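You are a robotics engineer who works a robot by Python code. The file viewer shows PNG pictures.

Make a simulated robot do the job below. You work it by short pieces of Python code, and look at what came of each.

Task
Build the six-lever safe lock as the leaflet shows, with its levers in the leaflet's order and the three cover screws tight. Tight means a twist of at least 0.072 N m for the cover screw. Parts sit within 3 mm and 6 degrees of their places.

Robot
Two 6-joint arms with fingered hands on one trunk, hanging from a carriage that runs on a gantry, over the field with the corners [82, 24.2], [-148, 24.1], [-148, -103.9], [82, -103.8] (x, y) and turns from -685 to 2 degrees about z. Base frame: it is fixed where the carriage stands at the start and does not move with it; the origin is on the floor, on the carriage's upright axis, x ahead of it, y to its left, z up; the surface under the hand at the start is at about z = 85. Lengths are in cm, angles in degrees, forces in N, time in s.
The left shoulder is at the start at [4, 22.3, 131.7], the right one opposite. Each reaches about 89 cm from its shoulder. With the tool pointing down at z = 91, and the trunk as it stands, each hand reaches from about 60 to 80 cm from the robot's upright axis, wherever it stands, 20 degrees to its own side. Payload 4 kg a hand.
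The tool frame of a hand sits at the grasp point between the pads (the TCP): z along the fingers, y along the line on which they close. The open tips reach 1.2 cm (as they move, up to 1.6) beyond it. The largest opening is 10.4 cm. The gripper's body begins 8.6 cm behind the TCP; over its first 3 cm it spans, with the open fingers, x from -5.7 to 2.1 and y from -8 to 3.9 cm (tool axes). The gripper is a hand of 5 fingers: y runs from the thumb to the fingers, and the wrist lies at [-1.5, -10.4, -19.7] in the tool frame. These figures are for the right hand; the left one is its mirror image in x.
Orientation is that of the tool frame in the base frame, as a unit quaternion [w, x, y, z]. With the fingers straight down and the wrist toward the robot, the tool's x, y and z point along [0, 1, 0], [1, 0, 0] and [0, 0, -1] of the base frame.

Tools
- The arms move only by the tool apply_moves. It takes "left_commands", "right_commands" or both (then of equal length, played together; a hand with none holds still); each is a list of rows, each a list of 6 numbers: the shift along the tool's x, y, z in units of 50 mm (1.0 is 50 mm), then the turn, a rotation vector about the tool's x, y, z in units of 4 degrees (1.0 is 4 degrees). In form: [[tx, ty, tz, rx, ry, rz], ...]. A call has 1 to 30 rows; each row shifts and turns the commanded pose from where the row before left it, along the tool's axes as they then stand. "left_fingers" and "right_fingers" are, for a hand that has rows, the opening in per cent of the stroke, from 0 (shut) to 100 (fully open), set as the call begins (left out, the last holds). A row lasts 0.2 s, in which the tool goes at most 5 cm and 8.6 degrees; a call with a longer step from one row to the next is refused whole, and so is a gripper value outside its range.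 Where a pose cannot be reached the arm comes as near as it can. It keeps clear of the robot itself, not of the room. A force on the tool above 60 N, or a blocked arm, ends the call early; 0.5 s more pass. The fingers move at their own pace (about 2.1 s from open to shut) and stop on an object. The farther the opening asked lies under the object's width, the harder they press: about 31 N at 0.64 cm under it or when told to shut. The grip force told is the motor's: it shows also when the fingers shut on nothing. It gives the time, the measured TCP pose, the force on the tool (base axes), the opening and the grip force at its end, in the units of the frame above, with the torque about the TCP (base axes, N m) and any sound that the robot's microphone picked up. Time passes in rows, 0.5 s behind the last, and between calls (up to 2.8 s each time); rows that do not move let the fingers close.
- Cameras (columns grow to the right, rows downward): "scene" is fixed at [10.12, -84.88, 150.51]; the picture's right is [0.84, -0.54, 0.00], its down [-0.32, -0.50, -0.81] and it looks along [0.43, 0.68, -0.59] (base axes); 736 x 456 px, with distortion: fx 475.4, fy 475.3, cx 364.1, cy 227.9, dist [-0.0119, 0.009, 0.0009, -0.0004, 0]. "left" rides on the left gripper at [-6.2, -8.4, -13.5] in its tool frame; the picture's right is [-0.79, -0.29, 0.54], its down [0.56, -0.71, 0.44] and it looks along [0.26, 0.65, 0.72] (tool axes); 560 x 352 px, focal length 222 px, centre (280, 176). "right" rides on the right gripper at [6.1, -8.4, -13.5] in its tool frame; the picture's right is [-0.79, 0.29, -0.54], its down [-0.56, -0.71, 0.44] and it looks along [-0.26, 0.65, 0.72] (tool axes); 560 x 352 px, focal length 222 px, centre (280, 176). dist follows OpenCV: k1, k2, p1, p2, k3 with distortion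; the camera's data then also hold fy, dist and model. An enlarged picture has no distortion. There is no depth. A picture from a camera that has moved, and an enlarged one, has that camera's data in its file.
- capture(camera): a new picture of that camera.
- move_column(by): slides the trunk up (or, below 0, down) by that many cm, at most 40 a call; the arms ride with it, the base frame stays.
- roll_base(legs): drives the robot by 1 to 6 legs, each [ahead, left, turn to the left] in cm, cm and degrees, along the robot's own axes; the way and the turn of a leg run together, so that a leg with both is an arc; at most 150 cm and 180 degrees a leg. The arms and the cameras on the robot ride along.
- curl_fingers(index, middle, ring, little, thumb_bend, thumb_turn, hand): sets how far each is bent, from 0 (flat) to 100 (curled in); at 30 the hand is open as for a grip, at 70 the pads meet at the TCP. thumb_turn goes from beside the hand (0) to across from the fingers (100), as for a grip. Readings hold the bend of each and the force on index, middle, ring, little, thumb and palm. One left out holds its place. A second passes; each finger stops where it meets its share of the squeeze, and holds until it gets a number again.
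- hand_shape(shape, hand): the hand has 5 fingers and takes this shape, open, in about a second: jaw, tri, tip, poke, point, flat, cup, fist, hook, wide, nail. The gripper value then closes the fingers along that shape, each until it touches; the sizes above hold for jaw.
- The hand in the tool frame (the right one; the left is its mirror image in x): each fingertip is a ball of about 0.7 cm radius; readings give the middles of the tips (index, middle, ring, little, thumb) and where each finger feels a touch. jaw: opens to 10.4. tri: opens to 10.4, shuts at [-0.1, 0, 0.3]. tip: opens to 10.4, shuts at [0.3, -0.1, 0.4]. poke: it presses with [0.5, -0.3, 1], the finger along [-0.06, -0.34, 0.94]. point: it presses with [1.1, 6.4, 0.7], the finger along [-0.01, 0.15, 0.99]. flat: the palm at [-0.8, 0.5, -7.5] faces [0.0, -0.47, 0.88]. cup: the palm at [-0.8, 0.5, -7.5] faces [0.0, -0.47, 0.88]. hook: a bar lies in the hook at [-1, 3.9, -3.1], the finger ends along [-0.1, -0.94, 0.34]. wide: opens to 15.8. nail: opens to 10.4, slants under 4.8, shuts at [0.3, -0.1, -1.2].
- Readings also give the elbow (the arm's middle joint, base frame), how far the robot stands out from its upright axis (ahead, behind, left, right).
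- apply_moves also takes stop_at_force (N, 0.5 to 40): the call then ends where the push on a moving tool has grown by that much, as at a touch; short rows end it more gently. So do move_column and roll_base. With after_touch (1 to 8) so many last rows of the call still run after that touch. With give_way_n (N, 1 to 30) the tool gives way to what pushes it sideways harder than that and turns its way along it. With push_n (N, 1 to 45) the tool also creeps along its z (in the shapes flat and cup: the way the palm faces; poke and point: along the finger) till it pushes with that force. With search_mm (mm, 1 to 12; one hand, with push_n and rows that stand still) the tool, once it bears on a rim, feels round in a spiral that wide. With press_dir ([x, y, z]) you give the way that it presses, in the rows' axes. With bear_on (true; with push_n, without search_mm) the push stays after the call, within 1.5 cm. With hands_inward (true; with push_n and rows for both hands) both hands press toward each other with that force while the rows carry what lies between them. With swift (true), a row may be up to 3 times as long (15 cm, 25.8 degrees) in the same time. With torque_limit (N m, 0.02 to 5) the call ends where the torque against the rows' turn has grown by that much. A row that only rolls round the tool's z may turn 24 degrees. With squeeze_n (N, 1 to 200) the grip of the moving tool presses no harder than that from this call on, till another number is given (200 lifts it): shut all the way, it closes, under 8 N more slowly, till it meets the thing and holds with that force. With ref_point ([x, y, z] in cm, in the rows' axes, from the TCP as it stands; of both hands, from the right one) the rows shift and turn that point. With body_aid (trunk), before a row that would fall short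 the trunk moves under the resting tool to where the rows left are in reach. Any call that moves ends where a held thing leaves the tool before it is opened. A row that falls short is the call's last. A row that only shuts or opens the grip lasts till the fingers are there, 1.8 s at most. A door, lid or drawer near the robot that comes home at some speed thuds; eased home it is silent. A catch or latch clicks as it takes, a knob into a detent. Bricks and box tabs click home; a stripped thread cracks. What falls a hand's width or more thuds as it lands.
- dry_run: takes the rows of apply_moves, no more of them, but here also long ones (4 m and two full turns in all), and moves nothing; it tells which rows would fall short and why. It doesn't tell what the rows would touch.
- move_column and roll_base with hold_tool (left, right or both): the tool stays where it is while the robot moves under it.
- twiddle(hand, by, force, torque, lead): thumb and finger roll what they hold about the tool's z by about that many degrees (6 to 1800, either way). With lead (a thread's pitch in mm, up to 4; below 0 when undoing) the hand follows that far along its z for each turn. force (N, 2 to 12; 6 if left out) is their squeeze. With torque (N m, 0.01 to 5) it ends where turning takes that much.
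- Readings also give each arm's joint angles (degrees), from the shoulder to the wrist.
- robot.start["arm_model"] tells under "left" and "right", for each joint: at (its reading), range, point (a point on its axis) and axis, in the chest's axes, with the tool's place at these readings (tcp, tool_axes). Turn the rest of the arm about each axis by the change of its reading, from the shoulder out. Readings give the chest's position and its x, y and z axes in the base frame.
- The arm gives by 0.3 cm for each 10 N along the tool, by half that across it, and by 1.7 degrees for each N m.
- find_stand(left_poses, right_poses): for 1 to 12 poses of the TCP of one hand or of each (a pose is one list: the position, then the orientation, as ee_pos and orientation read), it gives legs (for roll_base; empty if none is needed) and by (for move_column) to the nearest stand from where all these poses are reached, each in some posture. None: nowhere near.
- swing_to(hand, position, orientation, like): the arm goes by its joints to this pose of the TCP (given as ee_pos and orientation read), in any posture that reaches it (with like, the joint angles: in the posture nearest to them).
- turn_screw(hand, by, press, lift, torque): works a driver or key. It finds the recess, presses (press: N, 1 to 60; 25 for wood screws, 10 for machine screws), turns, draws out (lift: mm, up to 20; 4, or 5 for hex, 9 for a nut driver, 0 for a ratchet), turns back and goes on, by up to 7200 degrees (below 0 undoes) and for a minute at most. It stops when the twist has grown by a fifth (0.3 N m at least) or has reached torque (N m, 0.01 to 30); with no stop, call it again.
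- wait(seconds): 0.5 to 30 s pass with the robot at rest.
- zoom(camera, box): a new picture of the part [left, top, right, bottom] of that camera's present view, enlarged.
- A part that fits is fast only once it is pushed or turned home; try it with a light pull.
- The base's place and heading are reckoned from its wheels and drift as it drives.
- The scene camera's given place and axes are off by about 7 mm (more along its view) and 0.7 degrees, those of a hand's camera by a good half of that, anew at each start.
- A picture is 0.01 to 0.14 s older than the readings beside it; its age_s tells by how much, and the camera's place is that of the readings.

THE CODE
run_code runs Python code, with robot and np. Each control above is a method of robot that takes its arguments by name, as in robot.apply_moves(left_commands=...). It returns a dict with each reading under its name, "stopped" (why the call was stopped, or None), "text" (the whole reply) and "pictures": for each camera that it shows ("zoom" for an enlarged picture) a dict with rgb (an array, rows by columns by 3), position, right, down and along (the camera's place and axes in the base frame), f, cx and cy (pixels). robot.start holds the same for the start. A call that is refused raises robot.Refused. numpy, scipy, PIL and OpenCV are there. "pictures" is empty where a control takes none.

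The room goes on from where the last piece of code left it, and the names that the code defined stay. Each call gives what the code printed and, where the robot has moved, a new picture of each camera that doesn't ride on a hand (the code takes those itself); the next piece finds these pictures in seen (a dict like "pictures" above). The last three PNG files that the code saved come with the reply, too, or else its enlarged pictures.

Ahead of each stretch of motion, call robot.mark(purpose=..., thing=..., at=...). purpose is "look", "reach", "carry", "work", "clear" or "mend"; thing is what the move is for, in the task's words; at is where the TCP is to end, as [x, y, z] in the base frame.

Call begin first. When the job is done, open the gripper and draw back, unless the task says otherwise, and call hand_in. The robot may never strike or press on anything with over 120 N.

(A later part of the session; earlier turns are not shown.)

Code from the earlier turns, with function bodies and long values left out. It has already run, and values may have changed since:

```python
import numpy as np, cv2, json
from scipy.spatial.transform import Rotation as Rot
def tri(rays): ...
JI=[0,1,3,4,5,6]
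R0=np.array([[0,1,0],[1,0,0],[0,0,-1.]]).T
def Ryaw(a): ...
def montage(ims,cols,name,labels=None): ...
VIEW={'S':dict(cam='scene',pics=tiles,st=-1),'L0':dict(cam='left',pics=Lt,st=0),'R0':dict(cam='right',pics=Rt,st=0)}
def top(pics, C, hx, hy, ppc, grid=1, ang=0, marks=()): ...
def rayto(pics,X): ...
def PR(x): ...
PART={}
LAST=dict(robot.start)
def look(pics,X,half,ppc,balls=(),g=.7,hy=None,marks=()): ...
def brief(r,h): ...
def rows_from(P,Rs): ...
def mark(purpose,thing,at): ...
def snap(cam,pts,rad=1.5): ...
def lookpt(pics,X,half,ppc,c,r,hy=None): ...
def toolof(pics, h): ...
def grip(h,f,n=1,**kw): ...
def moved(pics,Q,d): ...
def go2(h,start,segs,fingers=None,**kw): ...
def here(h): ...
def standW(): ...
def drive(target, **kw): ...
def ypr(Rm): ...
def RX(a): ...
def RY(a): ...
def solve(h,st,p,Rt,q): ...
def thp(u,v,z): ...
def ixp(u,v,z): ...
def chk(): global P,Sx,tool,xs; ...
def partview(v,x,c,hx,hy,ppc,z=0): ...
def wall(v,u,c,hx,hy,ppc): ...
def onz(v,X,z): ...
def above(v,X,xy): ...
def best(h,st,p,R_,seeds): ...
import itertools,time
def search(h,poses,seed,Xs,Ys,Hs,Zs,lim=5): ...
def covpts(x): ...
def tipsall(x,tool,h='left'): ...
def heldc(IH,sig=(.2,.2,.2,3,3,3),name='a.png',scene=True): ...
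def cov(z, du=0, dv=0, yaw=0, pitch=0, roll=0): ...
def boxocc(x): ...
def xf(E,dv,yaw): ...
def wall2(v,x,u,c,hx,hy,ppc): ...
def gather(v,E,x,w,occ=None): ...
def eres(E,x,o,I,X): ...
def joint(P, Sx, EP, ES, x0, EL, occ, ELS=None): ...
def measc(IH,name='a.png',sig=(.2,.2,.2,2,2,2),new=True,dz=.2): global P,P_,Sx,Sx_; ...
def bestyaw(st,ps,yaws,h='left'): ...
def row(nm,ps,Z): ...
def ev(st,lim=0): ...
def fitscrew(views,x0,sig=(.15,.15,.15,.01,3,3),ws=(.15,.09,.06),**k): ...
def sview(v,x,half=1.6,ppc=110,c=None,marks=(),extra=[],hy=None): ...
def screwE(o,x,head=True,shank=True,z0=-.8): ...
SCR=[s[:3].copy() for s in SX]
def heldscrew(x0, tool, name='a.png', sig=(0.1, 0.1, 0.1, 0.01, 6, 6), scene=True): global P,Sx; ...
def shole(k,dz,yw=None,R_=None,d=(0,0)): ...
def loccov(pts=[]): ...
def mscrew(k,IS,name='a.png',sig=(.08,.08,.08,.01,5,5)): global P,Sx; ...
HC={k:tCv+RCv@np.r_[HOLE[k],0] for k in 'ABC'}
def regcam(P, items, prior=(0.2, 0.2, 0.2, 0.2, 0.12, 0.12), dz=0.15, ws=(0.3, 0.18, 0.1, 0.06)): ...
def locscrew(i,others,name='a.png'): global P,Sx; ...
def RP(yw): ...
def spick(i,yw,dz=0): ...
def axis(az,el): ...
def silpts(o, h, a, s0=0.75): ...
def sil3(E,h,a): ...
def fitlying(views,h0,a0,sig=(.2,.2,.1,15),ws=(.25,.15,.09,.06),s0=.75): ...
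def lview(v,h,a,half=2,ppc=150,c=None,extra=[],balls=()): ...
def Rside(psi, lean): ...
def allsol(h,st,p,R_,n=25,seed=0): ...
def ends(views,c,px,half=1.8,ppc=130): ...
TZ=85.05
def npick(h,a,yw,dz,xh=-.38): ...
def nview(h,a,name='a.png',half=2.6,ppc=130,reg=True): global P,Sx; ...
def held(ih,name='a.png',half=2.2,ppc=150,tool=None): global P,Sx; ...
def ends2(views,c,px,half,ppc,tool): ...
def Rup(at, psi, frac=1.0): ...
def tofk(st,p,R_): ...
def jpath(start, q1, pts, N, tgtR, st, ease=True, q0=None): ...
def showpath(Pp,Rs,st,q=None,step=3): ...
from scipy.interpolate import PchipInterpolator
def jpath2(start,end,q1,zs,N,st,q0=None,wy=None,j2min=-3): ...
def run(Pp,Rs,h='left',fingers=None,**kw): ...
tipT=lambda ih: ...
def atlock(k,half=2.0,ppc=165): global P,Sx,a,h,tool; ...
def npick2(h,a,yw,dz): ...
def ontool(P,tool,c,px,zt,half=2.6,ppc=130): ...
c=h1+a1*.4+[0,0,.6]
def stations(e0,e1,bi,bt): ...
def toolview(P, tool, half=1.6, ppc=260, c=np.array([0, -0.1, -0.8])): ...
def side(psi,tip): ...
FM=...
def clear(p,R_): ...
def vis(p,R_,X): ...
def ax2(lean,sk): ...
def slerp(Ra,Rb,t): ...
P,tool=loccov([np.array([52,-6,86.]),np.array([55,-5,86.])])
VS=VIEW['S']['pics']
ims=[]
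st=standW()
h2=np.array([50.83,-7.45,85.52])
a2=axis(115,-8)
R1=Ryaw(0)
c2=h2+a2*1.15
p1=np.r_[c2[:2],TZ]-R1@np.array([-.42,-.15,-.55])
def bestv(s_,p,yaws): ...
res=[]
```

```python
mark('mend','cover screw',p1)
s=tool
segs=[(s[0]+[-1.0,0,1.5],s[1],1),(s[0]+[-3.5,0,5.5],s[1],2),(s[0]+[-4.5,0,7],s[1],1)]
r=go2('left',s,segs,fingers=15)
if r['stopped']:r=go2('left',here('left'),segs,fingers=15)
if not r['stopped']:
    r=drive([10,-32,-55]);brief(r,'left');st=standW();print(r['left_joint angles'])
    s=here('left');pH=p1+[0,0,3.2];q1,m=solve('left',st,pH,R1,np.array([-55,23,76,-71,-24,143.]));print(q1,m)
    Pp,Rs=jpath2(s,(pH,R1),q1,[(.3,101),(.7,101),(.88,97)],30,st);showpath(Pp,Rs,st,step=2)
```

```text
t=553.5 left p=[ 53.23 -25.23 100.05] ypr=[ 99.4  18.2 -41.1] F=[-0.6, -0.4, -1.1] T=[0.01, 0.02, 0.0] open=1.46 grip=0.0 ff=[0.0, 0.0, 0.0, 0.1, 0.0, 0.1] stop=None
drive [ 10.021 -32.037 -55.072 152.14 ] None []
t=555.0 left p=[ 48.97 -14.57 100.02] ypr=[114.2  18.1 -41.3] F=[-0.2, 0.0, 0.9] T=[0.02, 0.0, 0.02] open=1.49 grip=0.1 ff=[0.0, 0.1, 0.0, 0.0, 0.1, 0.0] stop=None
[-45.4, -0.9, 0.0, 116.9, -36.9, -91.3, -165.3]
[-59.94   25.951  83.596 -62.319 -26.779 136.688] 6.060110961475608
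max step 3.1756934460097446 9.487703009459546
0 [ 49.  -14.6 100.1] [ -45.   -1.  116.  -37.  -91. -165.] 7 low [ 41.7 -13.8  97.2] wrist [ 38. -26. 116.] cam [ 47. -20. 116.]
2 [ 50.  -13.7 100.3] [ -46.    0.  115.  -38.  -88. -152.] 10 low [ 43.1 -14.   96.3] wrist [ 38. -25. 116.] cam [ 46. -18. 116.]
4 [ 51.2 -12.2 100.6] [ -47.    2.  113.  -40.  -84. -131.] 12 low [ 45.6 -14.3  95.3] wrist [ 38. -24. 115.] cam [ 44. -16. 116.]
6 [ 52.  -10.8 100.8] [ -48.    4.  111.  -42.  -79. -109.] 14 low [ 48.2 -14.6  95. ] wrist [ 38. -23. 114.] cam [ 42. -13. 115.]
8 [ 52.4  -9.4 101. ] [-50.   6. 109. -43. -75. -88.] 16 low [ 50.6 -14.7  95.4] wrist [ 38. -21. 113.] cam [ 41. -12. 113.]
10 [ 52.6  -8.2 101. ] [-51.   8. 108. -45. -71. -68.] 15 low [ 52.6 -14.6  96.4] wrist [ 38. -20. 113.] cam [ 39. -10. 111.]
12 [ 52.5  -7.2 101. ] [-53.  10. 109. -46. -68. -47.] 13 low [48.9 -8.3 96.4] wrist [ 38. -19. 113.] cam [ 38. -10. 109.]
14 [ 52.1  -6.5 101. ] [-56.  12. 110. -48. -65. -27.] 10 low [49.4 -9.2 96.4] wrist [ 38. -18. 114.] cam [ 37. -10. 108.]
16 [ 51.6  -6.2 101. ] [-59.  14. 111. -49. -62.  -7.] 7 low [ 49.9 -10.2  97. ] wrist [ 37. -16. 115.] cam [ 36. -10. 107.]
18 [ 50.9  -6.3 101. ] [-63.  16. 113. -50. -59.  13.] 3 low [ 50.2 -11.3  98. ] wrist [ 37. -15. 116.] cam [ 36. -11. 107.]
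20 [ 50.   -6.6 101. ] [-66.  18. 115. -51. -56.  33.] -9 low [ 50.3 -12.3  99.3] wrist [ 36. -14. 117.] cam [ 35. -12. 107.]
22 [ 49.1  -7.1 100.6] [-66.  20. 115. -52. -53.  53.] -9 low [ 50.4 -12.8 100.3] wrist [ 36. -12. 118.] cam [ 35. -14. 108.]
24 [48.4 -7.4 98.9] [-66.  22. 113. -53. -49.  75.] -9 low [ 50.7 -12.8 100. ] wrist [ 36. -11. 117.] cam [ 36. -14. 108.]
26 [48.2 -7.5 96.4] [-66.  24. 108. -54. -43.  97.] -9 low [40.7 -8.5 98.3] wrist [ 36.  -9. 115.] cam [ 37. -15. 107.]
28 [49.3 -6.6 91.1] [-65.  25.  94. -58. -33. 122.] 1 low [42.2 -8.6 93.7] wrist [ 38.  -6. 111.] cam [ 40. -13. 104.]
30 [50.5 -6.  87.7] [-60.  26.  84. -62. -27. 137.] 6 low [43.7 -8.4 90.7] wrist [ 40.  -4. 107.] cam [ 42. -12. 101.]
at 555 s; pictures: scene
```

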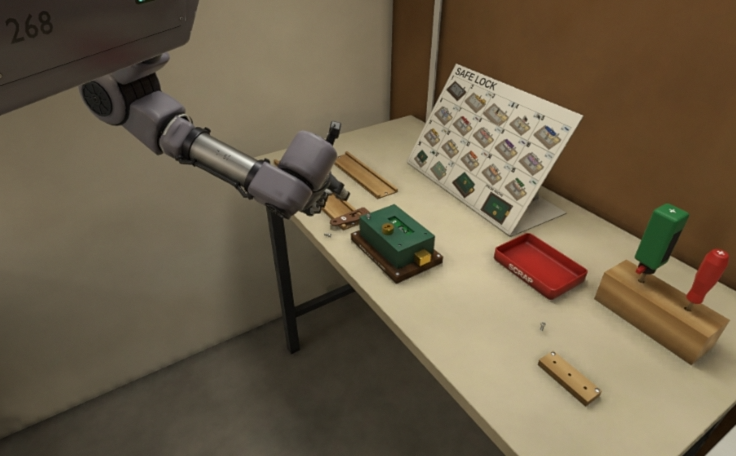

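```python
Sx=snap('scene',[h2,np.array([53,-5,86.])],4)
montage([lview(Sx,h2,a2,1.8,150),top(Sx,np.array([52,-6.5,85.45]),3.6,3.6,75)],2,'a.png')
def jpath3(start,end,q1,pts,N,st,q0=None):
    q0=np.array(LAST['left_joint angles'])[JI] if q0 is None else q0
    k=np.arange(N);w=np.minimum(1,np.minimum((k+1)/2.5,(N-k)/3.));u=np.r_[0,np.cumsum(w)]/w.sum()
    Pp=PchipInterpolator([0]+[a for a,_ in pts]+[1],np.array([start[0]]+[b for _,b in pts]+[end[0]],float))(u)
    return Pp,jpath(start,q1,[(1,end[0])],N,end[1],st,q0=q0)[1]
Pp,Rs=jpath3(s,(pH,R1),q1,[(.3,[51,-13,99.5]),(.6,[51,-12,97.5]),(.85,[50.3,-9,92.5])],30,st);showpath(Pp,Rs,st,step=2)
print(robot.dry_run(left_commands=rows_from(Pp,Rs))['text'][:300])
```

```text
max step 1.4285142466131016 9.488201458199896
0 [ 49.  -14.6 100.1] [ -45.   -1.  116.  -37.  -91. -165.] 7 low [ 41.7 -13.8  97.2] wrist [ 38. -26. 116.] cam [ 47. -20. 116.]
2 [ 49.4 -14.3 100. ] [ -45.   -2.  114.  -40.  -88. -153.] 8 low [ 42.6 -14.6  96.1] wrist [ 38. -26. 116.] cam [ 45. -19. 116.]
4 [ 50.1 -13.9 100. ] [ -45.   -2.  111.  -44.  -83. -132.] 8 low [ 44.5 -16.   94.7] wrist [ 37. -26. 114.] cam [ 43. -17. 115.]
6 [ 50.6 -13.5  99.8] [ -45.   -2.  108.  -47.  -78. -111.] 8 low [ 46.8 -17.3  94. ] wrist [ 37. -25. 113.] cam [ 41. -16. 114.]
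8 [ 50.9 -13.2  99.6] [-45.  -1. 106. -49. -75. -91.] 9 low [ 49.1 -18.5  94. ] wrist [ 37. -25. 112.] cam [ 39. -15. 112.]
10 [ 51.  -12.9  99.4] [-45.  -1. 105. -52. -71. -72.] 9 low [ 51.1 -19.4  94.8] wrist [ 37. -25. 112.] cam [ 37. -15. 110.]
12 [ 51.  -12.7  99.1] [-46.   0. 104. -53. -68. -52.] 10 low [ 47.4 -13.8  94.5] wrist [ 37. -24. 112.] cam [ 36. -15. 107.]
14 [ 51.  -12.5  98.6] [-47.   2. 105. -54. -64. -34.] 12 low [ 48.3 -15.2  94.1] wrist [ 37. -24. 112.] cam [ 36. -16. 106.]
16 [ 51.  -12.3  98.1] [-49.   4. 106. -54. -61. -15.] 14 low [ 49.3 -16.3  94.1] wrist [ 37. -22. 112.] cam [ 36. -16. 104.]
18 [ 51.  -11.9  97.4] [-51.   6. 107. -53. -58.   4.] 15 low [ 50.3 -17.   94.4] wrist [ 37. -21. 113.] cam [ 36. -17. 103.]
20 [ 50.8 -11.3  96.3] [-54.  10. 106. -52. -54.  25.] 12 low [ 51.1 -17.   94.7] wrist [ 37. -18. 113.] cam [ 36. -17. 103.]
22 [ 50.5 -10.5  94.9] [-57.  14. 105. -52. -50.  47.] 9 low [ 51.9 -16.2  94.6] wrist [ 38. -16. 112.] cam [ 37. -17. 102.]
24 [50.3 -9.4 93.2] [-59.  18. 101. -52. -44.  71.] 7 low [ 52.6 -14.8  94.3] wrist [ 38. -13. 112.] cam [ 38. -16. 102.]
26 [50.3 -8.3 91.3] [-61.  22.  96. -54. -38.  96.] 5 low [42.8 -9.2 93.3] wrist [ 39.  -9. 110.] cam [ 39. -15. 102.]
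28 [50.4 -6.8 89. ] [-61.  25.  88. -58. -31. 122.] 5 low [43.3 -8.7 91.6] wrist [ 40.  -6. 109.] cam [ 41. -13. 102.]
30 [50.5 -6.  87.7] [-60.  26.  84. -62. -27. 137.] 6 low [43.7 -8.4 90.7] wrist [ 40.  -4. 107.] cam [ 42. -12. 101.]
every row is in reach
left fingertips at the last pose, as now bent (base frame): [[52.0, -6.7, 88.9], [50.2, -5.0, 92.4], [49.9, -3.4, 93.2], [49.6, -1.8, 93.9], [49.0, -6.1, 89.0]]
at 555 s; pictures: scene, a.png
```

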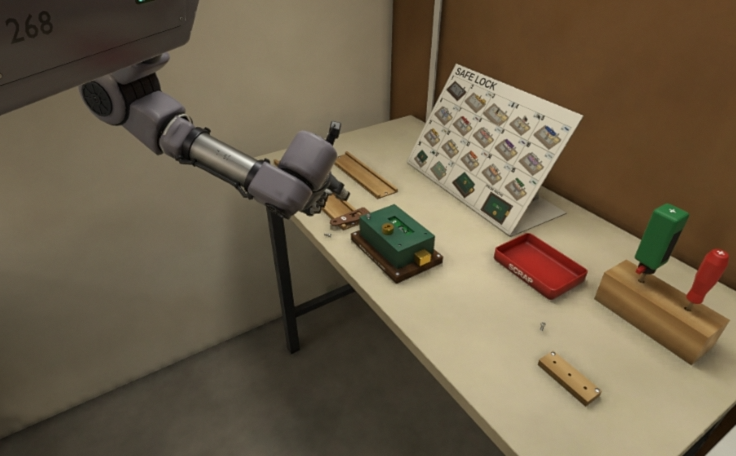

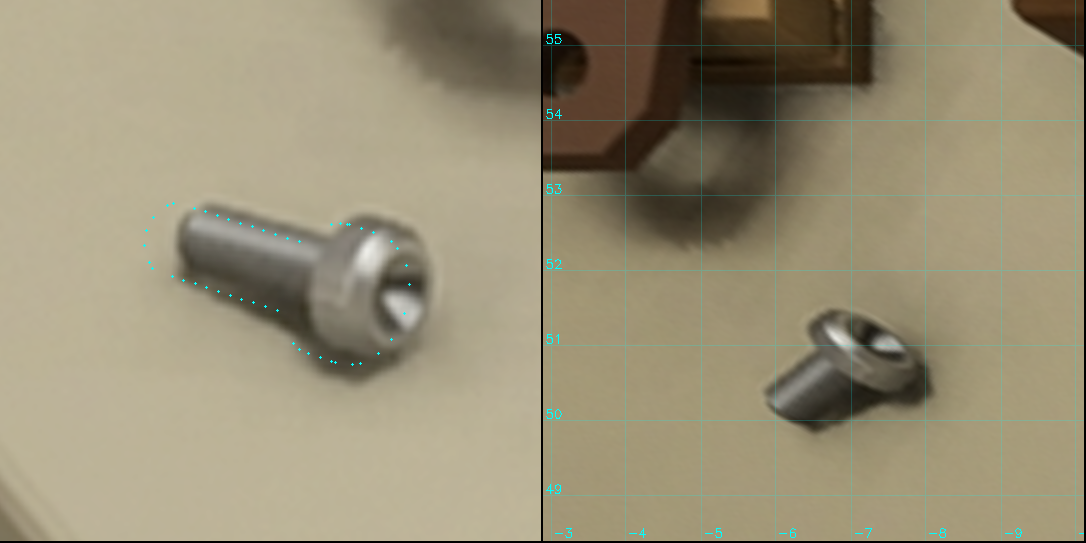

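```python
h2=np.array([50.9,-7.47,85.52]);a2=axis(113,-8)
mark('reach','cover screw',p1)
r=run(Pp,Rs,swift=True);print(r['left_joint angles'],r['left_fingertips'])
def nv2(h,a,half=3.2,ppc=100,cov=True):
    global P,Sx,tool,c
    if cov:P,tool=loccov([h,h+[2,1,1]])
    else:P=snap('left',[h+a*.9],3.5);P=moved(P,np.eye(3),np.array([0,0,.15]));tool=toolof(P,'left')
    Sx=snap('scene',[h+[0,0,1]],5);c=h+a*.4+[0,0,.6]
    W=[tool[0]+tool[1]@np.array(b) for b in np.array(LAST['left_fingertips'])[[0,4]]]
    print('tool',tool[0],ypr(tool[1]),'head top in tool',(h-tool[0])@tool[1],'axis',a@tool[1])
    montage([lview(v,h,a,half,ppc,c=c,balls=[(W[0],.7),(W[1],.78)]) for v in(Sx,P)],2,'a.png')
nv2(h2,a2,5,66)
```

```text
t=561.5 left p=[50.69 -5.87 87.69] ypr=[ 0.   0.  -0.3] F=[0.2, 0.1, -0.3] T=[0.01, 0.02, -0.06] open=1.49 grip=0.0 ff=[0.1, 0.1, 0.0, 0.1, 0.0, 0.0] stop=None
[-60.1, 26.2, 0.0, 83.8, -62.4, -26.8, 137.2] [[-0.72, 1.36, -1.16], [1.02, -0.36, -4.68], [2.65, -0.65, -5.51], [4.13, -1.0, -6.23], [-0.13, -1.59, -1.38]]
localise [-0.087  0.228 -0.01  -0.01  -0.038  0.024] {'n': 100, 'inl': 81, 'med': 0.022, 'sd': array([0.07, 0.01, 0.04, 0.15, 0.1 , 0.11])}
tool [50.552 -6.113 87.823] [ 0.217 -0.061 -0.33 ] head top in tool [-1.345  0.341  2.312] axis [ 0.914 -0.384  0.134]
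at 561 s; pictures: scene, a.png
```

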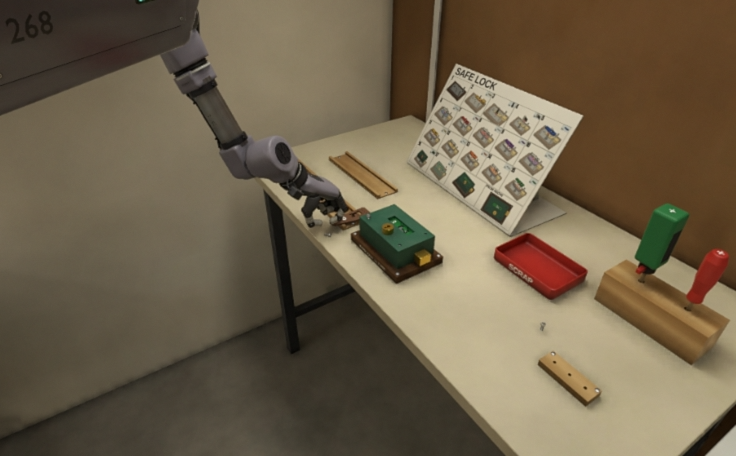

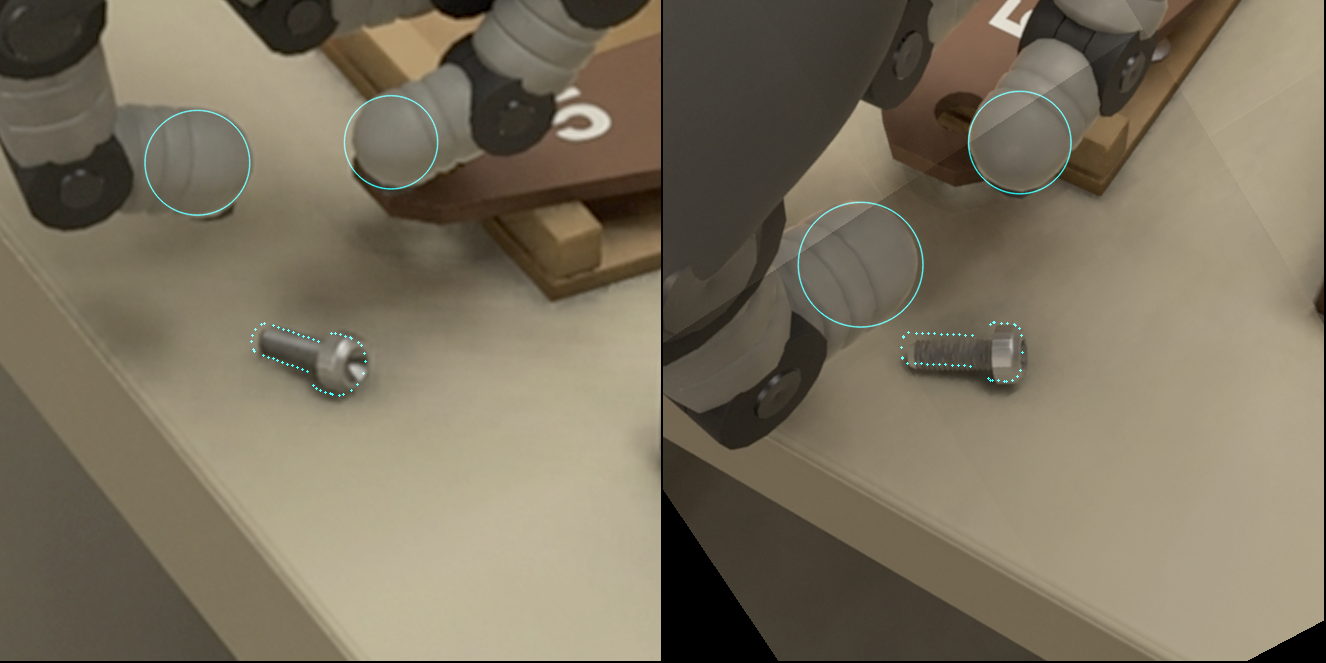

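```python
C=tool[0]+[1.5,1,2];Sx2=snap('scene',[C],5);P2=moved(snap('left',[C,C+[2,2,0]],4),np.eye(3),np.zeros(3));t0=toolof(P2,'left');Q=tool[1]@t0[1].T;P2=moved(P2,Q,tool[0]-Q@t0[0])
B=[(tool[0]+tool[1]@np.array(FM[k]),.7) for k in('mP','rP','mD','iD','iP')]
montage([look(v,C,4.5,75,balls=B) for v in(Sx2,P2)],2,'a.png')
```

```text
at 561 s; pictures: a.png
```

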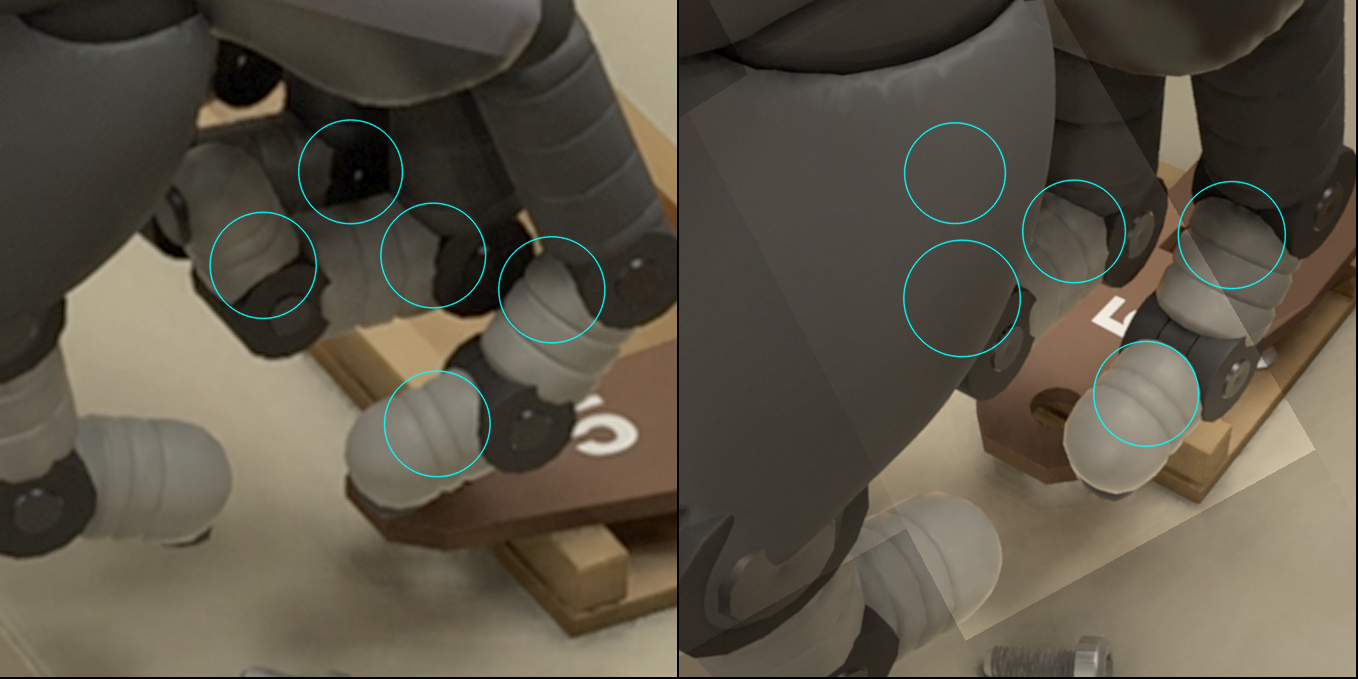

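```python
J={}
for k,px in dict(mP=((495,265),(462,232)),mD=((287,315),(327,350)),iD=((528,422),(556,380)),iP=((637,280),(648,205))).items():
    X_,e=tri([rayto(v,lookpt(v,C,4.5,75,*p)) for v,p in zip((Sx2,P2),px)]);J[k]=(X_-tool[0])@tool[1];print(k,J[k],np.round(e,2))
for px in(((395,530),(368,462)),((470,520),(400,470))):
    print(tri([rayto(v,lookpt(v,C,4.5,75,*p)) for v,p in zip((Sx2,P2),px)]))
montage([top(v,np.array([53.5,-5.5,86.6]),3,3,100) for v in(Sx2,P2)],2,'a.png')
```

```text
mP [ 0.335  3.509 -2.868] [0.05 0.05]
mD [ 0.319  0.382 -3.075] [0.04 0.04]
iD [-1.589  2.937 -1.652] [0.09 0.09]
iP [-1.824  4.463 -3.633] [0.01 0.01]
(array([53.009, -4.991, 86.317]), [0.02447139230646689, 0.024471392306474566])
(array([53.752, -5.278, 86.108]), [0.32299377863008777, 0.32299377863008893])
at 561 s; pictures: a.png
```

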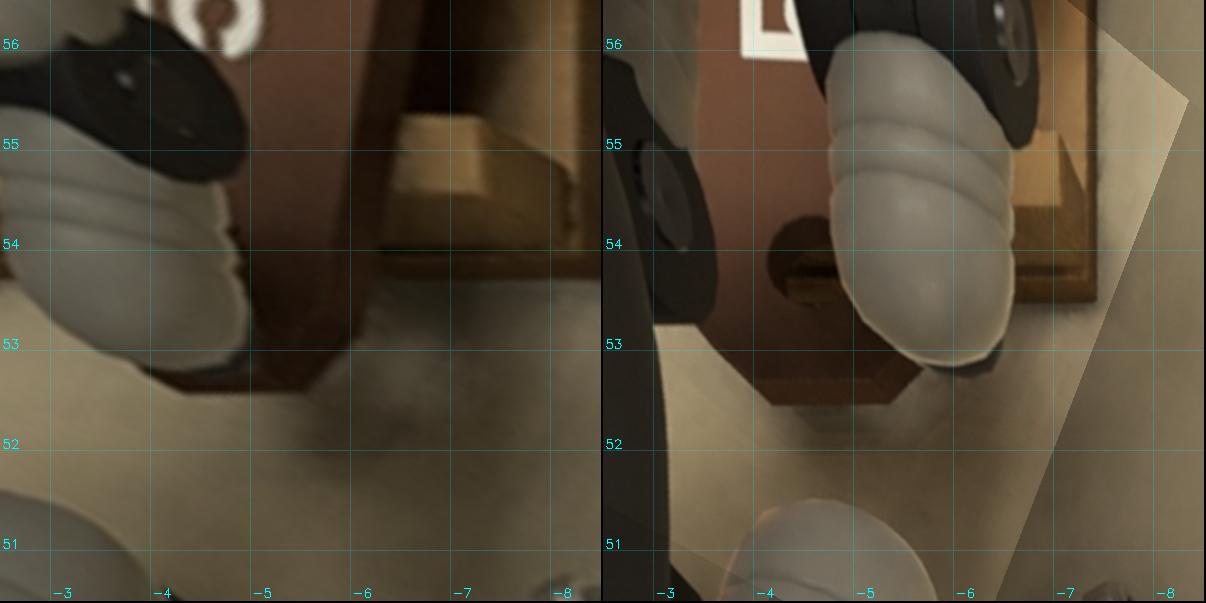

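```python
h2=np.array([50.9,-7.52,85.52]);c2=h2+a2*1.25;NP=np.array([-.42,-.12,-.55])
R1=Ryaw(1)@RY(-7)@RX(-2.5)
print('mid PIP',(R1@(np.array([1.1,3.5,-2.87])-NP)).round(2),'index ball',(R1@(np.array([-.72,1.36,-.44])-NP)).round(2),'thumb',(R1@(np.array([-.13,-1.59,-.6])-NP)).round(2))
R1b=Ryaw(1)@RY(7)@RX(-2.5);print('other sign',(R1b@(np.array([1.1,3.5,-2.87])-NP)).round(2))
if (R1b@(np.array([1.1,3.5,-2.87])-NP))[2]>(R1@(np.array([1.1,3.5,-2.87])-NP))[2]:R1=R1b
p=np.r_[c2[0]+.05,c2[1],TZ+.35]-R1@NP;print(p,solve('left',st,p,R1,np.array(LAST['left_joint angles'])[JI]))
r=go2('left',tool,[(p+[0,-.1,1.2],R1,3),(p,R1,3)],stop_at_force=2.5,squeeze_n=4);print(r.get('left_touch'))
nv2(h2,a2,4,82)
```

```text
mid PIP [3.48 1.87 2.27] index ball [ 1.49 -0.28 -0.01] thumb [-1.48  0.26 -0.05]
other sign [3.49 1.27 2.64]
[50.602 -5.895 84.911] (array([-53.274,  20.244,  78.187, -61.261, -31.849, 126.232]), np.float64(12.726426157174807))
t=563.4 left p=[50.81 -5.93 84.8 ] ypr=[ 0.4 -2.3  7.1] F=[0.1, 0.7, 0.4] T=[0.03, 0.01, -0.02] open=1.49 grip=0.0 ff=[0.0, 0.0, 0.1, 0.0, 0.1, 0.0] stop=None
None
localise [-0.056  0.07   0.065  0.052 -0.009  0.027] {'n': 54, 'inl': 51, 'med': 0.006, 'sd': array([0.11, 0.01, 0.03, 0.15, 0.11, 0.1 ])}
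tool [50.603 -5.887 84.874] [ 0.488 -2.289  6.959] head top in tool [-1.547  0.308 -0.827] axis [ 0.893 -0.384  0.234]
at 563 s; pictures: scene, a.png
```

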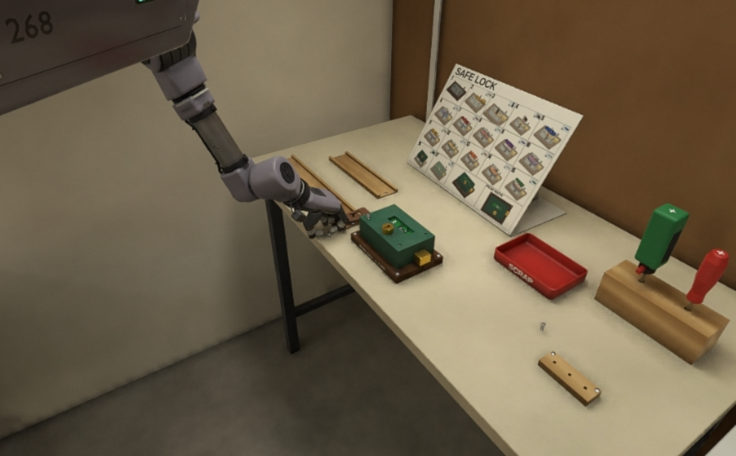

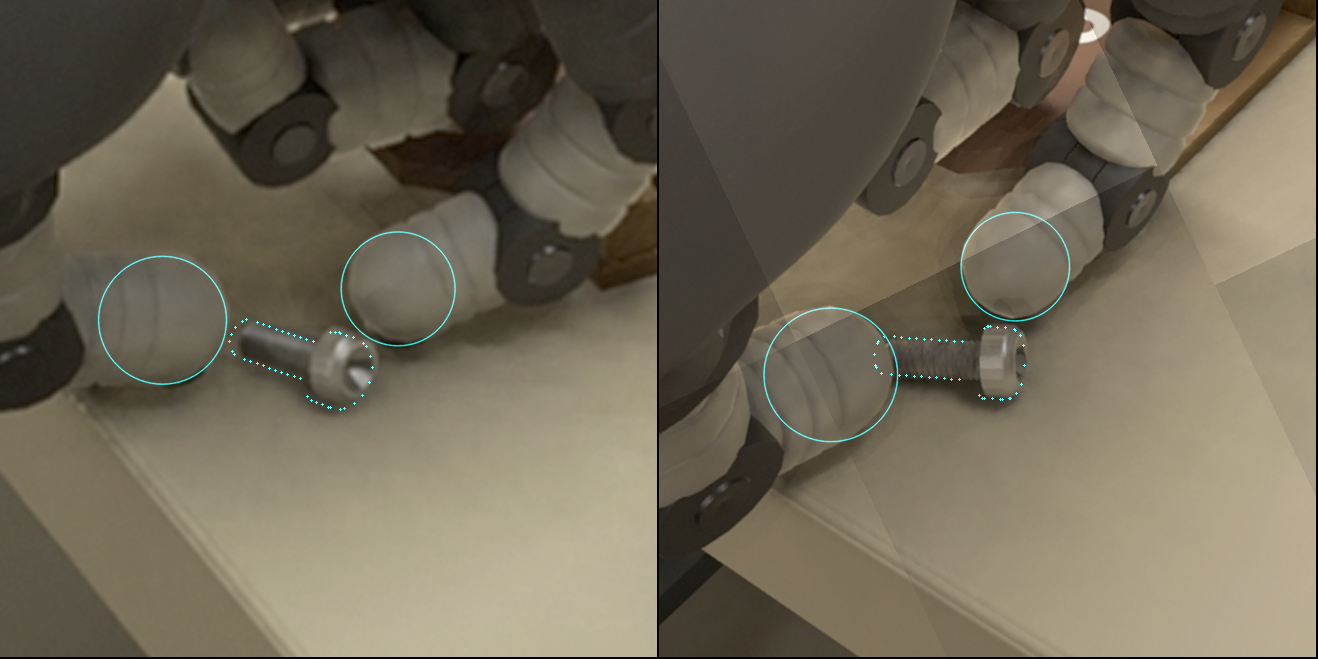

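```python
r=go2('left',tool,[(tool[0]+[0,-.12,-.18],tool[1],1)])
r=grip('left',15,3,push_n=3,squeeze_n=5);print(r.get('left_touch'))
mark('work','cover screw',[50.6,-6,84.55])
if max(r['left_finger forces'][1:4])<.6:
    r=grip('left',0,5,push_n=3,squeeze_n=5);print(r.get('left_touch'))
nv2(h2,a2,2.5,130)
```

```text
t=564.0 left p=[50.61 -5.89 84.58] ypr=[ 0.4 -2.3  7.1] F=[-0.1, -0.9, 0.0] T=[0.02, -0.02, -0.04] open=1.49 grip=0.1 ff=[0.0, 0.0, 0.1, 0.1, 0.1, 0.1] stop=None
t=564.9 left p=[50.62 -5.86 84.5 ] ypr=[ 0.4 -2.3  7.1] F=[-0.1, -0.8, 2.3] T=[-0.02, 0.01, 0.0] open=1.54 grip=0.1 ff=[0.8, 0.1, 0.0, 0.0, 2.0, 0.0] stop=None
tips [[-0.72, 1.36, -1.16], [1.02, -0.36, -4.68], [2.65, -0.65, -5.51], [4.13, -1.0, -6.23], [-0.13, -1.59, -1.38]]
[[-1.12, 0.9, -0.49], None, None, None, [-0.48, -1.12, -0.51]]
t=566.4 left p=[50.73 -5.81 84.44] ypr=[ 0.4 -2.3  7.1] F=[0.6, 0.3, 3.2] T=[-0.02, -0.02, -0.01] open=0.06 grip=4.6 ff=[5.5, 0.1, 0.0, 0.1, 3.7, 0.0] stop=None
tips [[-0.57, 0.41, -1.26], [1.04, -0.36, -5.14], [2.62, -0.7, -5.88], [4.21, -1.04, -6.53], [0.0, -0.91, -1.35]]
[[-0.57, 0.06, -0.76], None, None, None, [-0.16, -0.47, -0.83]]
localise [-0.114  0.067  0.052  0.045  0.007  0.055] {'n': 53, 'inl': 47, 'med': 0.003, 'sd': array([0.12, 0.01, 0.03, 0.15, 0.11, 0.1 ])}
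tool [50.765 -5.989 84.602] [ 0.512 -2.364  7.062] head top in tool [-1.409  0.159 -1.094] axis [ 0.893 -0.384  0.235]
at 566 s; pictures: scene, a.png
```

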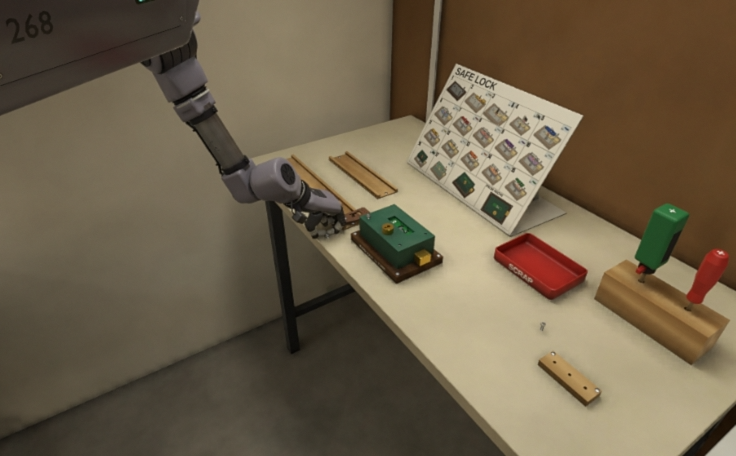

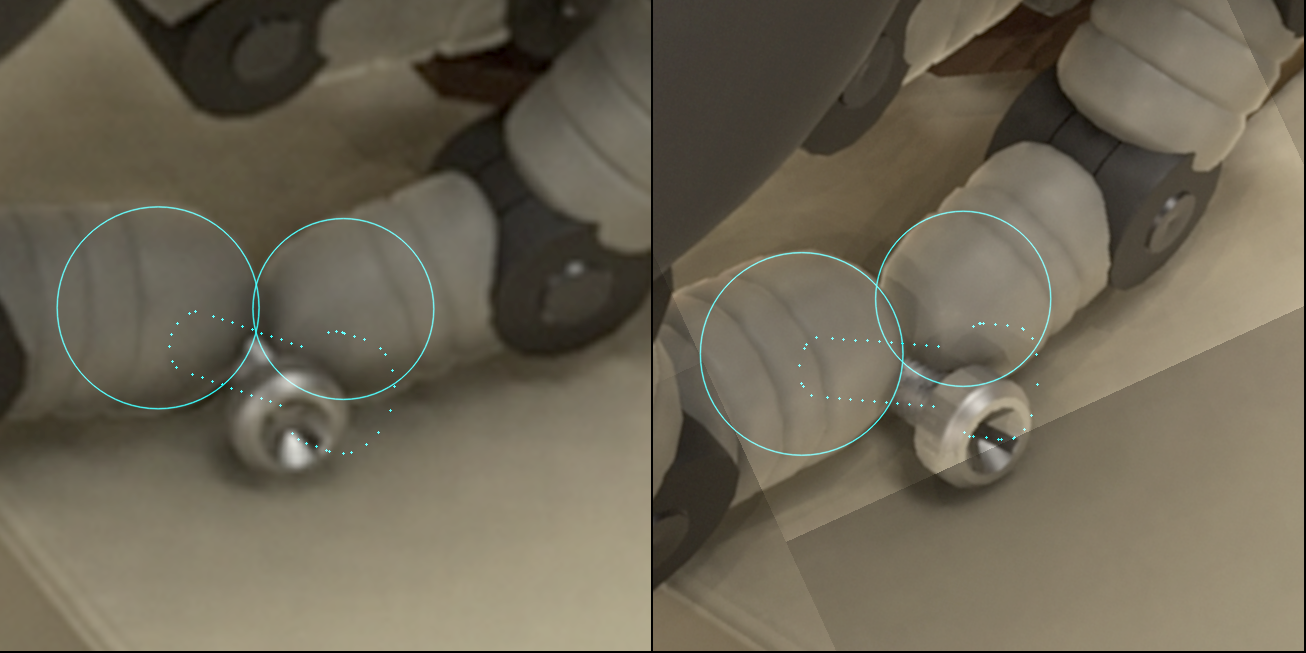

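```python
RLay=Ryaw(-182)@RX(-.5);pLay=np.array([58,-36.5,85.1]);q1,m=solve('left',st,pLay,RLay,np.array([10,17,58,42,-97,-140.]));print(q1,m)
s=tool;s1=(s[0]+[-.1,-.3,2.2],s[1]);q0=solve('left',st,*s1,np.array(LAST['left_joint angles'])[JI])[0]
Pp,Rs=jpath3(s1,(pLay+[0,0,1.2],RLay),q1,[(.15,[51,-9,92]),(.4,[53,-17,95]),(.7,[56,-30,94.5]),(.9,[57.7,-35.6,89.5])],22,st,q0=q0)
Pp=np.r_[[s[0],s[0]+[0,0,.4],s[0]+[0,-.1,1.2]],Pp,[pLay+[0,0,.4],pLay]];Rs=[s[1]]*3+Rs+[RLay]*2
showpath(Pp,Rs,st,step=2);print(robot.dry_run(left_commands=rows_from(Pp,Rs))['text'][:200]);print([clear(p,R_)[0] for p,R_ in list(zip(Pp,Rs))[::2]])
```

```text
[  11.159   18.002   56.844   43.519  -98.23  -140.052] 16.770397665375143
max step 2.400246037278098 14.85842553023569
0 [50.8 -6.  84.6] [-53.  20.  77. -61. -31. 126.] 13 low [43.9 -8.8 87. ] wrist [ 40.  -7. 104.] cam [ 42. -14.  97.]
2 [50.8 -6.1 85.8] [-54.  21.  81. -59. -33. 124.] 12 low [43.9 -8.9 88.2] wrist [ 40.  -7. 105.] cam [ 42. -14.  98.]
4 [50.7 -6.6 87.7] [-56.  20.  87. -53. -37. 114.] 10 low [43.7 -9.3 89.9] wrist [ 39.  -8. 107.] cam [ 42. -15. 100.]
6 [50.9 -8.1 91. ] [-56.  18.  98. -43. -51.  85.] 10 low [ 54.9 -12.1  92.7] wrist [ 40. -13. 110.] cam [ 41. -18. 101.]
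8 [ 51.3 -10.5  93. ] [-49.  15. 105. -35. -64.  56.] 17 low [ 54.9 -15.2  93.3] wrist [ 42. -19. 112.] cam [ 42. -21. 102.]
10 [ 52.1 -13.6  94.5] [-40.  12. 106. -29. -78.  29.] 22 low [ 55.  -18.7  93.1] wrist [ 45. -24. 113.] cam [ 43. -25. 103.]
12 [ 53.1 -17.2  95. ] [-29.  11. 104. -23. -89.   6.] 21 low [ 54.5 -22.3  92.4] wrist [ 49. -30. 113.] cam [ 44. -28. 104.]
14 [ 54.  -21.5  94.9] [-19.   9.  98. -16. -97. -16.] 18 low [ 53.6 -26.5  91.8] wrist [ 52. -35. 113.] cam [ 46. -31. 106.]
16 [ 55.1 -26.1  94.8] [  -9.    9.   93.   -7. -104.  -37.] 11 low [ 52.6 -30.8  92.1] wrist [ 56. -39. 113.] cam [ 48. -34. 108.]
18 [ 56.  -30.1  94.5] [  -3.   10.   88.    4. -108.  -57.] 7 low [ 59.2 -36.5  91.1] wrist [ 59. -42. 113.] cam [ 52. -35. 110.]
20 [ 57.  -33.4  92.6] [   2.   12.   82.   18. -108.  -79.] 7 low [ 57.1 -40.9  90.1] wrist [ 63. -43. 112.] cam [ 57. -35. 110.]
22 [ 57.7 -35.6  89.5] [   6.   15.   74.   32. -105. -105.] 10 low [ 55.  -43.1  89.4] wrist [ 66. -42. 110.] cam [ 62. -33. 106.]
24 [ 58.  -36.4  86.9] [   9.   18.   64.   43. -101. -132.] 14 low [ 53.5 -42.5  89.4] wrist [ 68. -39. 107.] cam [ 66. -31. 101.]
26 [ 58.  -36.5  85.5] [  11.   18.   58.   44.  -99. -139.] 16 low [ 64.9 -34.3  88.4] wrist [ 69. -38. 105.] cam [ 67. -31.  99.]
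27 [ 58.  -36.5  85.1] [  11.   18.   57.   44.  -98. -140.] 17 low [ 64.9 -34.3  88. ] wrist [ 69. -38. 105.] cam [ 67. -31.  99.]
every row is in reach
left fingertips at the last pose, as now bent (base frame): [[57.5, -35.8, 86.2], [58.1, -37.4, 90.0], [58.5, -39.1, 90.8], [58.7, -40.7, 91.4], [58.8, -36.4, 86.3]]
[('iP', np.float64(4.6)), ('iP', np.float64(4.5)), ('iP', np.float64(3.9)), ('iP', np.float64(1.9)), ('iP', np.float64(1.7)), ('iP', np.float64(1.6)), ('iP', np.float64(0.7)), ('iP', np.float64(0.5)), ('iD', np.float64(1.4)), ('iD', np.float64(4.5)), ('tI', np.float64(6.3)), ('tI', np.float64(7.5)), ('iP', np.float64(7.8)), ('iP', np.float64(7.5))]
at 566 s; pictures: scene
```

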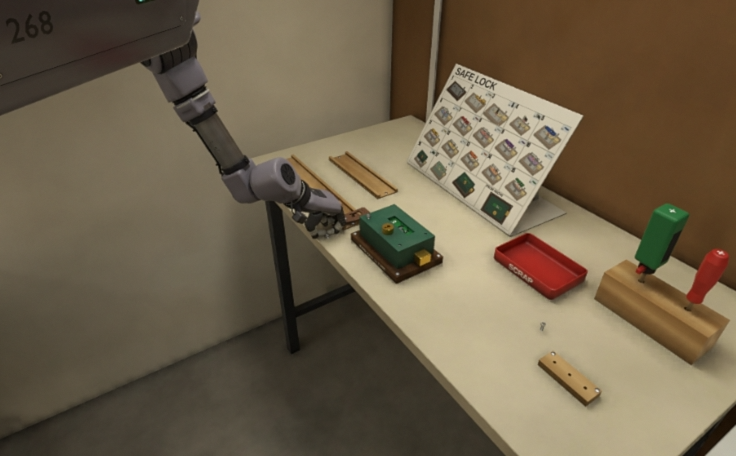

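```python
N=22;k=np.arange(N);w=np.minimum(1,np.minimum((k+1)/2.5,(N-k)/3.));u=np.r_[0,np.cumsum(w)]/w.sum()
Pp=PchipInterpolator([0,.15,.4,.7,.9,1],np.array([s1[0],[51,-9.5,91.5],[53,-18,94.5],[56,-30,94],[57.7,-35.6,89.5],pLay+[0,0,1.2]]))(u)
e0=ypr(s[1]);e1=np.array([-182,ypr(RLay)[1],ypr(RLay)[2]]);Rs=[Rot.from_euler('ZYX',e0+(e1-e0)*t,degrees=True).as_matrix()@R0 for t in u]
Pp=np.r_[[s[0],s[0]+[0,0,.4],s[0]+[0,-.1,1.2]],Pp,[pLay+[0,0,.4],pLay]];Rs=[s[1]]*3+Rs+[RLay]*2
showpath(Pp,Rs,st,step=3);cl=[clear(p,R_)[0][1] for p,R_ in zip(Pp,Rs)];print(min(cl));tx=robot.dry_run(left_commands=rows_from(Pp,Rs))['text'][:200];print(tx)
if min(cl)>1 and 'every row' in tx:
    mark('mend','cover screw',pLay-[0,0,.5]);r=run(Pp,Rs,swift=True,squeeze_n=4);print(r['left_fingertips'],r.get('left_touch'))
    t=here('left');h2=t[0]+t[1]@np.array([-1.7,-.65,-.95]);a2=t[1]@np.array([.96,.27,.05]);nv2(h2,a2,2.5,130)
```

```text
max step 2.1797418932069217 9.055927206989198
0 [50.8 -6.  84.6] [-53.  20.  77. -61. -31. 126.] 13 low [43.9 -8.8 87. ] wrist [ 40.  -7. 104.] cam [ 42. -14.  97.]
3 [50.7 -6.3 86.8] [-56.  21.  84. -57. -34. 122.] 10 low [43.8 -9.1 89.2] wrist [ 39.  -7. 106.] cam [ 42. -14.  99.]
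6 [50.9 -8.5 90.6] [-63.  30.  90. -70. -26. 127.] 3 low [43.5 -8.8 93. ] wrist [ 40.  -5. 110.] cam [ 40. -13. 103.]
9 [ 51.7 -12.8  93.3] [-66.  45.  92. -95. -18. 145.] -9 low [45.  -9.6 95.9] wrist [ 44.  -5. 113.] cam [ 40. -12. 106.]
12 [ 53.1 -18.2  94.5] [ -63.   62.   96. -137.   -9.  172.] -9 low [ 48.6 -12.4  97.1] wrist [ 50.  -8. 114.] cam [ 44. -12. 107.]
15 [ 54.5 -24.3  94.4] [ -61.   79.  113. -164.    1.  172.] -9 low [ 53.3 -17.1  97.1] wrist [ 57. -14. 114.] cam [ 49. -15. 107.]
18 [ 56.  -30.1  94. ] [ -59.   96.  120. -164.   -3.  172.] -9 low [ 58.2 -23.1  96.8] wrist [ 63. -22. 114.] cam [ 56. -19. 107.]
21 [ 57.4 -34.7  90.9] [ -66.  143.   85. -135.  -40.  172.] -9 low [ 62.6 -29.6  93.7] wrist [ 68. -31. 110.] cam [ 62. -25. 104.]
24 [ 58.  -36.4  86.9] [ -66.  147.   78. -147.  -43.  172.] -9 low [ 64.8 -33.9  89.8] wrist [ 69. -38. 106.] cam [ 66. -30. 100.]
27 [ 58.  -36.5  85.1] [ -66.  147.   77. -147.  -44.  172.] -9 low [ 64.9 -34.3  88. ] wrist [ 69. -38. 105.] cam [ 67. -31.  99.]
2.2
left hand would fall short: row 9, 10, 12, 13, 14, 15, 16, 17, 18, 19, 20, 21, 22, 23, 24, 25, 26, 27 (row 9: joint 1 at its end (1 is at the shoulder); short by 1.4 cm and 7.0 degrees; another postur
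at 566 s; pictures: scene
```

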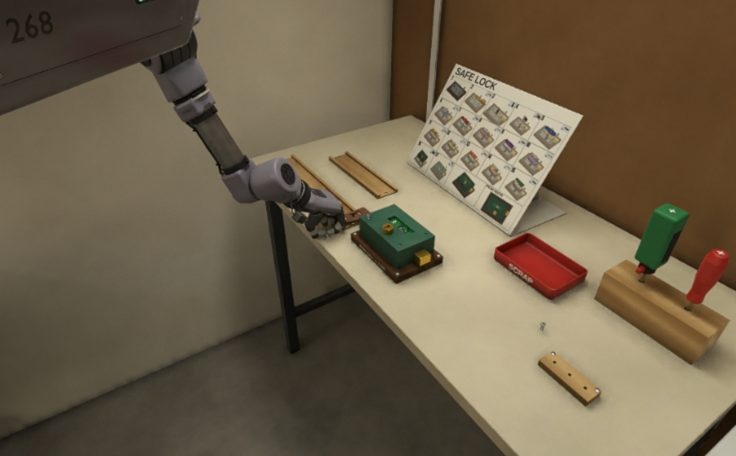

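```python
Pp,Rs=jpath3(s1,(pLay+[0,0,1.2],RLay),q1,[(.15,[50.8,-9,92]),(.4,[52,-17,96.5]),(.7,[55,-30.5,95.5]),(.9,[57.5,-35.7,89.8])],24,st,q0=q0)
Pp=np.r_[[s[0],s[0]+[0,0,.4],s[0]+[0,-.1,1.2]],Pp,[pLay+[0,0,.4],pLay]];Rs=[s[1]]*3+Rs+[RLay]*2
showpath(Pp,Rs,st,step=3);cl=[clear(p,R_)[0][1] for p,R_ in zip(Pp,Rs)];print(min(cl));tx=robot.dry_run(left_commands=rows_from(Pp,Rs))['text'][:200];print(tx)
if min(cl)>1 and 'every row' in tx:
    mark('mend','cover screw',pLay-[0,0,.5]);r=run(Pp,Rs,swift=True,squeeze_n=4);print(r['left_fingertips'],r.get('left_touch'))
    t=here('left');h2=t[0]+t[1]@np.array([-1.7,-.65,-.95]);a2=t[1]@np.array([.96,.27,.05]);nv2(h2,a2,2.5,130)
```

```text
max step 2.3021261741171766 13.57586564073721
0 [50.8 -6.  84.6] [-53.  20.  77. -61. -31. 126.] 13 low [43.9 -8.8 87. ] wrist [ 40.  -7. 104.] cam [ 42. -14.  97.]
3 [50.7 -6.3 86.8] [-56.  21.  84. -57. -34. 122.] 10 low [43.8 -9.1 89.2] wrist [ 39.  -7. 106.] cam [ 42. -14.  99.]
6 [50.7 -7.9 90.5] [-56.  18.  97. -44. -49.  88.] 10 low [ 54.8 -11.8  92.4] wrist [ 40. -12. 110.] cam [ 41. -18. 101.]
9 [ 51.  -11.2  94.1] [-48.  14. 107. -34. -69.  48.] 18 low [ 54.5 -16.   93.9] wrist [ 42. -20. 113.] cam [ 41. -22. 103.]
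12 [ 51.8 -15.9  96.4] [-35.  10. 109. -26. -87.  13.] 20 low [ 53.9 -20.9  94.2] wrist [ 46. -28. 115.] cam [ 42. -27. 105.]
15 [ 52.9 -21.7  96.4] [ -20.    8.  102.  -17. -100.  -17.] 15 low [ 52.5 -26.6  93.2] wrist [ 51. -35. 114.] cam [ 45. -32. 108.]
18 [ 54.3 -28.2  95.8] [  -7.    7.   94.   -5. -108.  -44.] 7 low [ 59.2 -33.7  92.8] wrist [ 56. -41. 114.] cam [ 49. -35. 110.]
21 [ 56.  -32.9  94.1] [   1.   10.   87.   13. -110.  -72.] 5 low [ 57.  -40.2  91.2] wrist [ 61. -43. 113.] cam [ 55. -35. 111.]
24 [ 57.6 -35.8  89.5] [   6.   15.   74.   33. -105. -107.] 10 low [ 54.6 -43.2  89.7] wrist [ 66. -41. 110.] cam [ 62. -33. 106.]
27 [ 58.  -36.5  86.3] [   9.   19.   62.   45. -100. -138.] 15 low [ 64.9 -34.3  89.2] wrist [ 69. -38. 106.] cam [ 67. -31. 100.]
29 [ 58.  -36.5  85.1] [  11.   18.   57.   44.  -98. -140.] 17 low [ 64.9 -34.3  88. ] wrist [ 69. -38. 105.] cam [ 67. -31.  99.]
1.7
every row is in reach
left fingertips at the last pose, as now bent (base frame): [[57.5, -35.8, 86.2], [58.1, -37.5, 90.0], [58.5, -39.1, 90.8], [58.7, -40.7, 91.4], [58.7, -36.5, 86.3]]
t=572.5 left p=[ 57.83 -36.53  84.94] ypr=[177.7  -0.5  -0.2] F=[0.2, -0.8, 0.2] T=[0.01, -0.01, -0.01] open=0.0 grip=2.9 ff=[3.6, 0.0, 0.1, 0.0, 3.6, 0.0] stop=None
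[[-0.57, 0.41, -1.25], [0.97, -0.32, -5.44], [2.65, -0.6, -6.12], [4.24, -0.91, -6.75], [-0.05, -0.92, -1.26]] [[-0.23, 0.01, -0.64], None, None, None, [-0.16, -0.34, -0.68]]
localise [ 0.054  0.119 -0.109 -0.048  0.004 -0.015] {'n': 47, 'inl': 47, 'med': 0.003, 'sd': array([0.06, 0.03, 0.04, 0.16, 0.12, 0.11])}
tool [ 57.791 -36.563  85.097] [177.937  -0.562  -0.158] head top in tool [-1.737 -0.676 -0.742] axis [0.96  0.271 0.05 ]
at 573 s; pictures: scene, a.png
```

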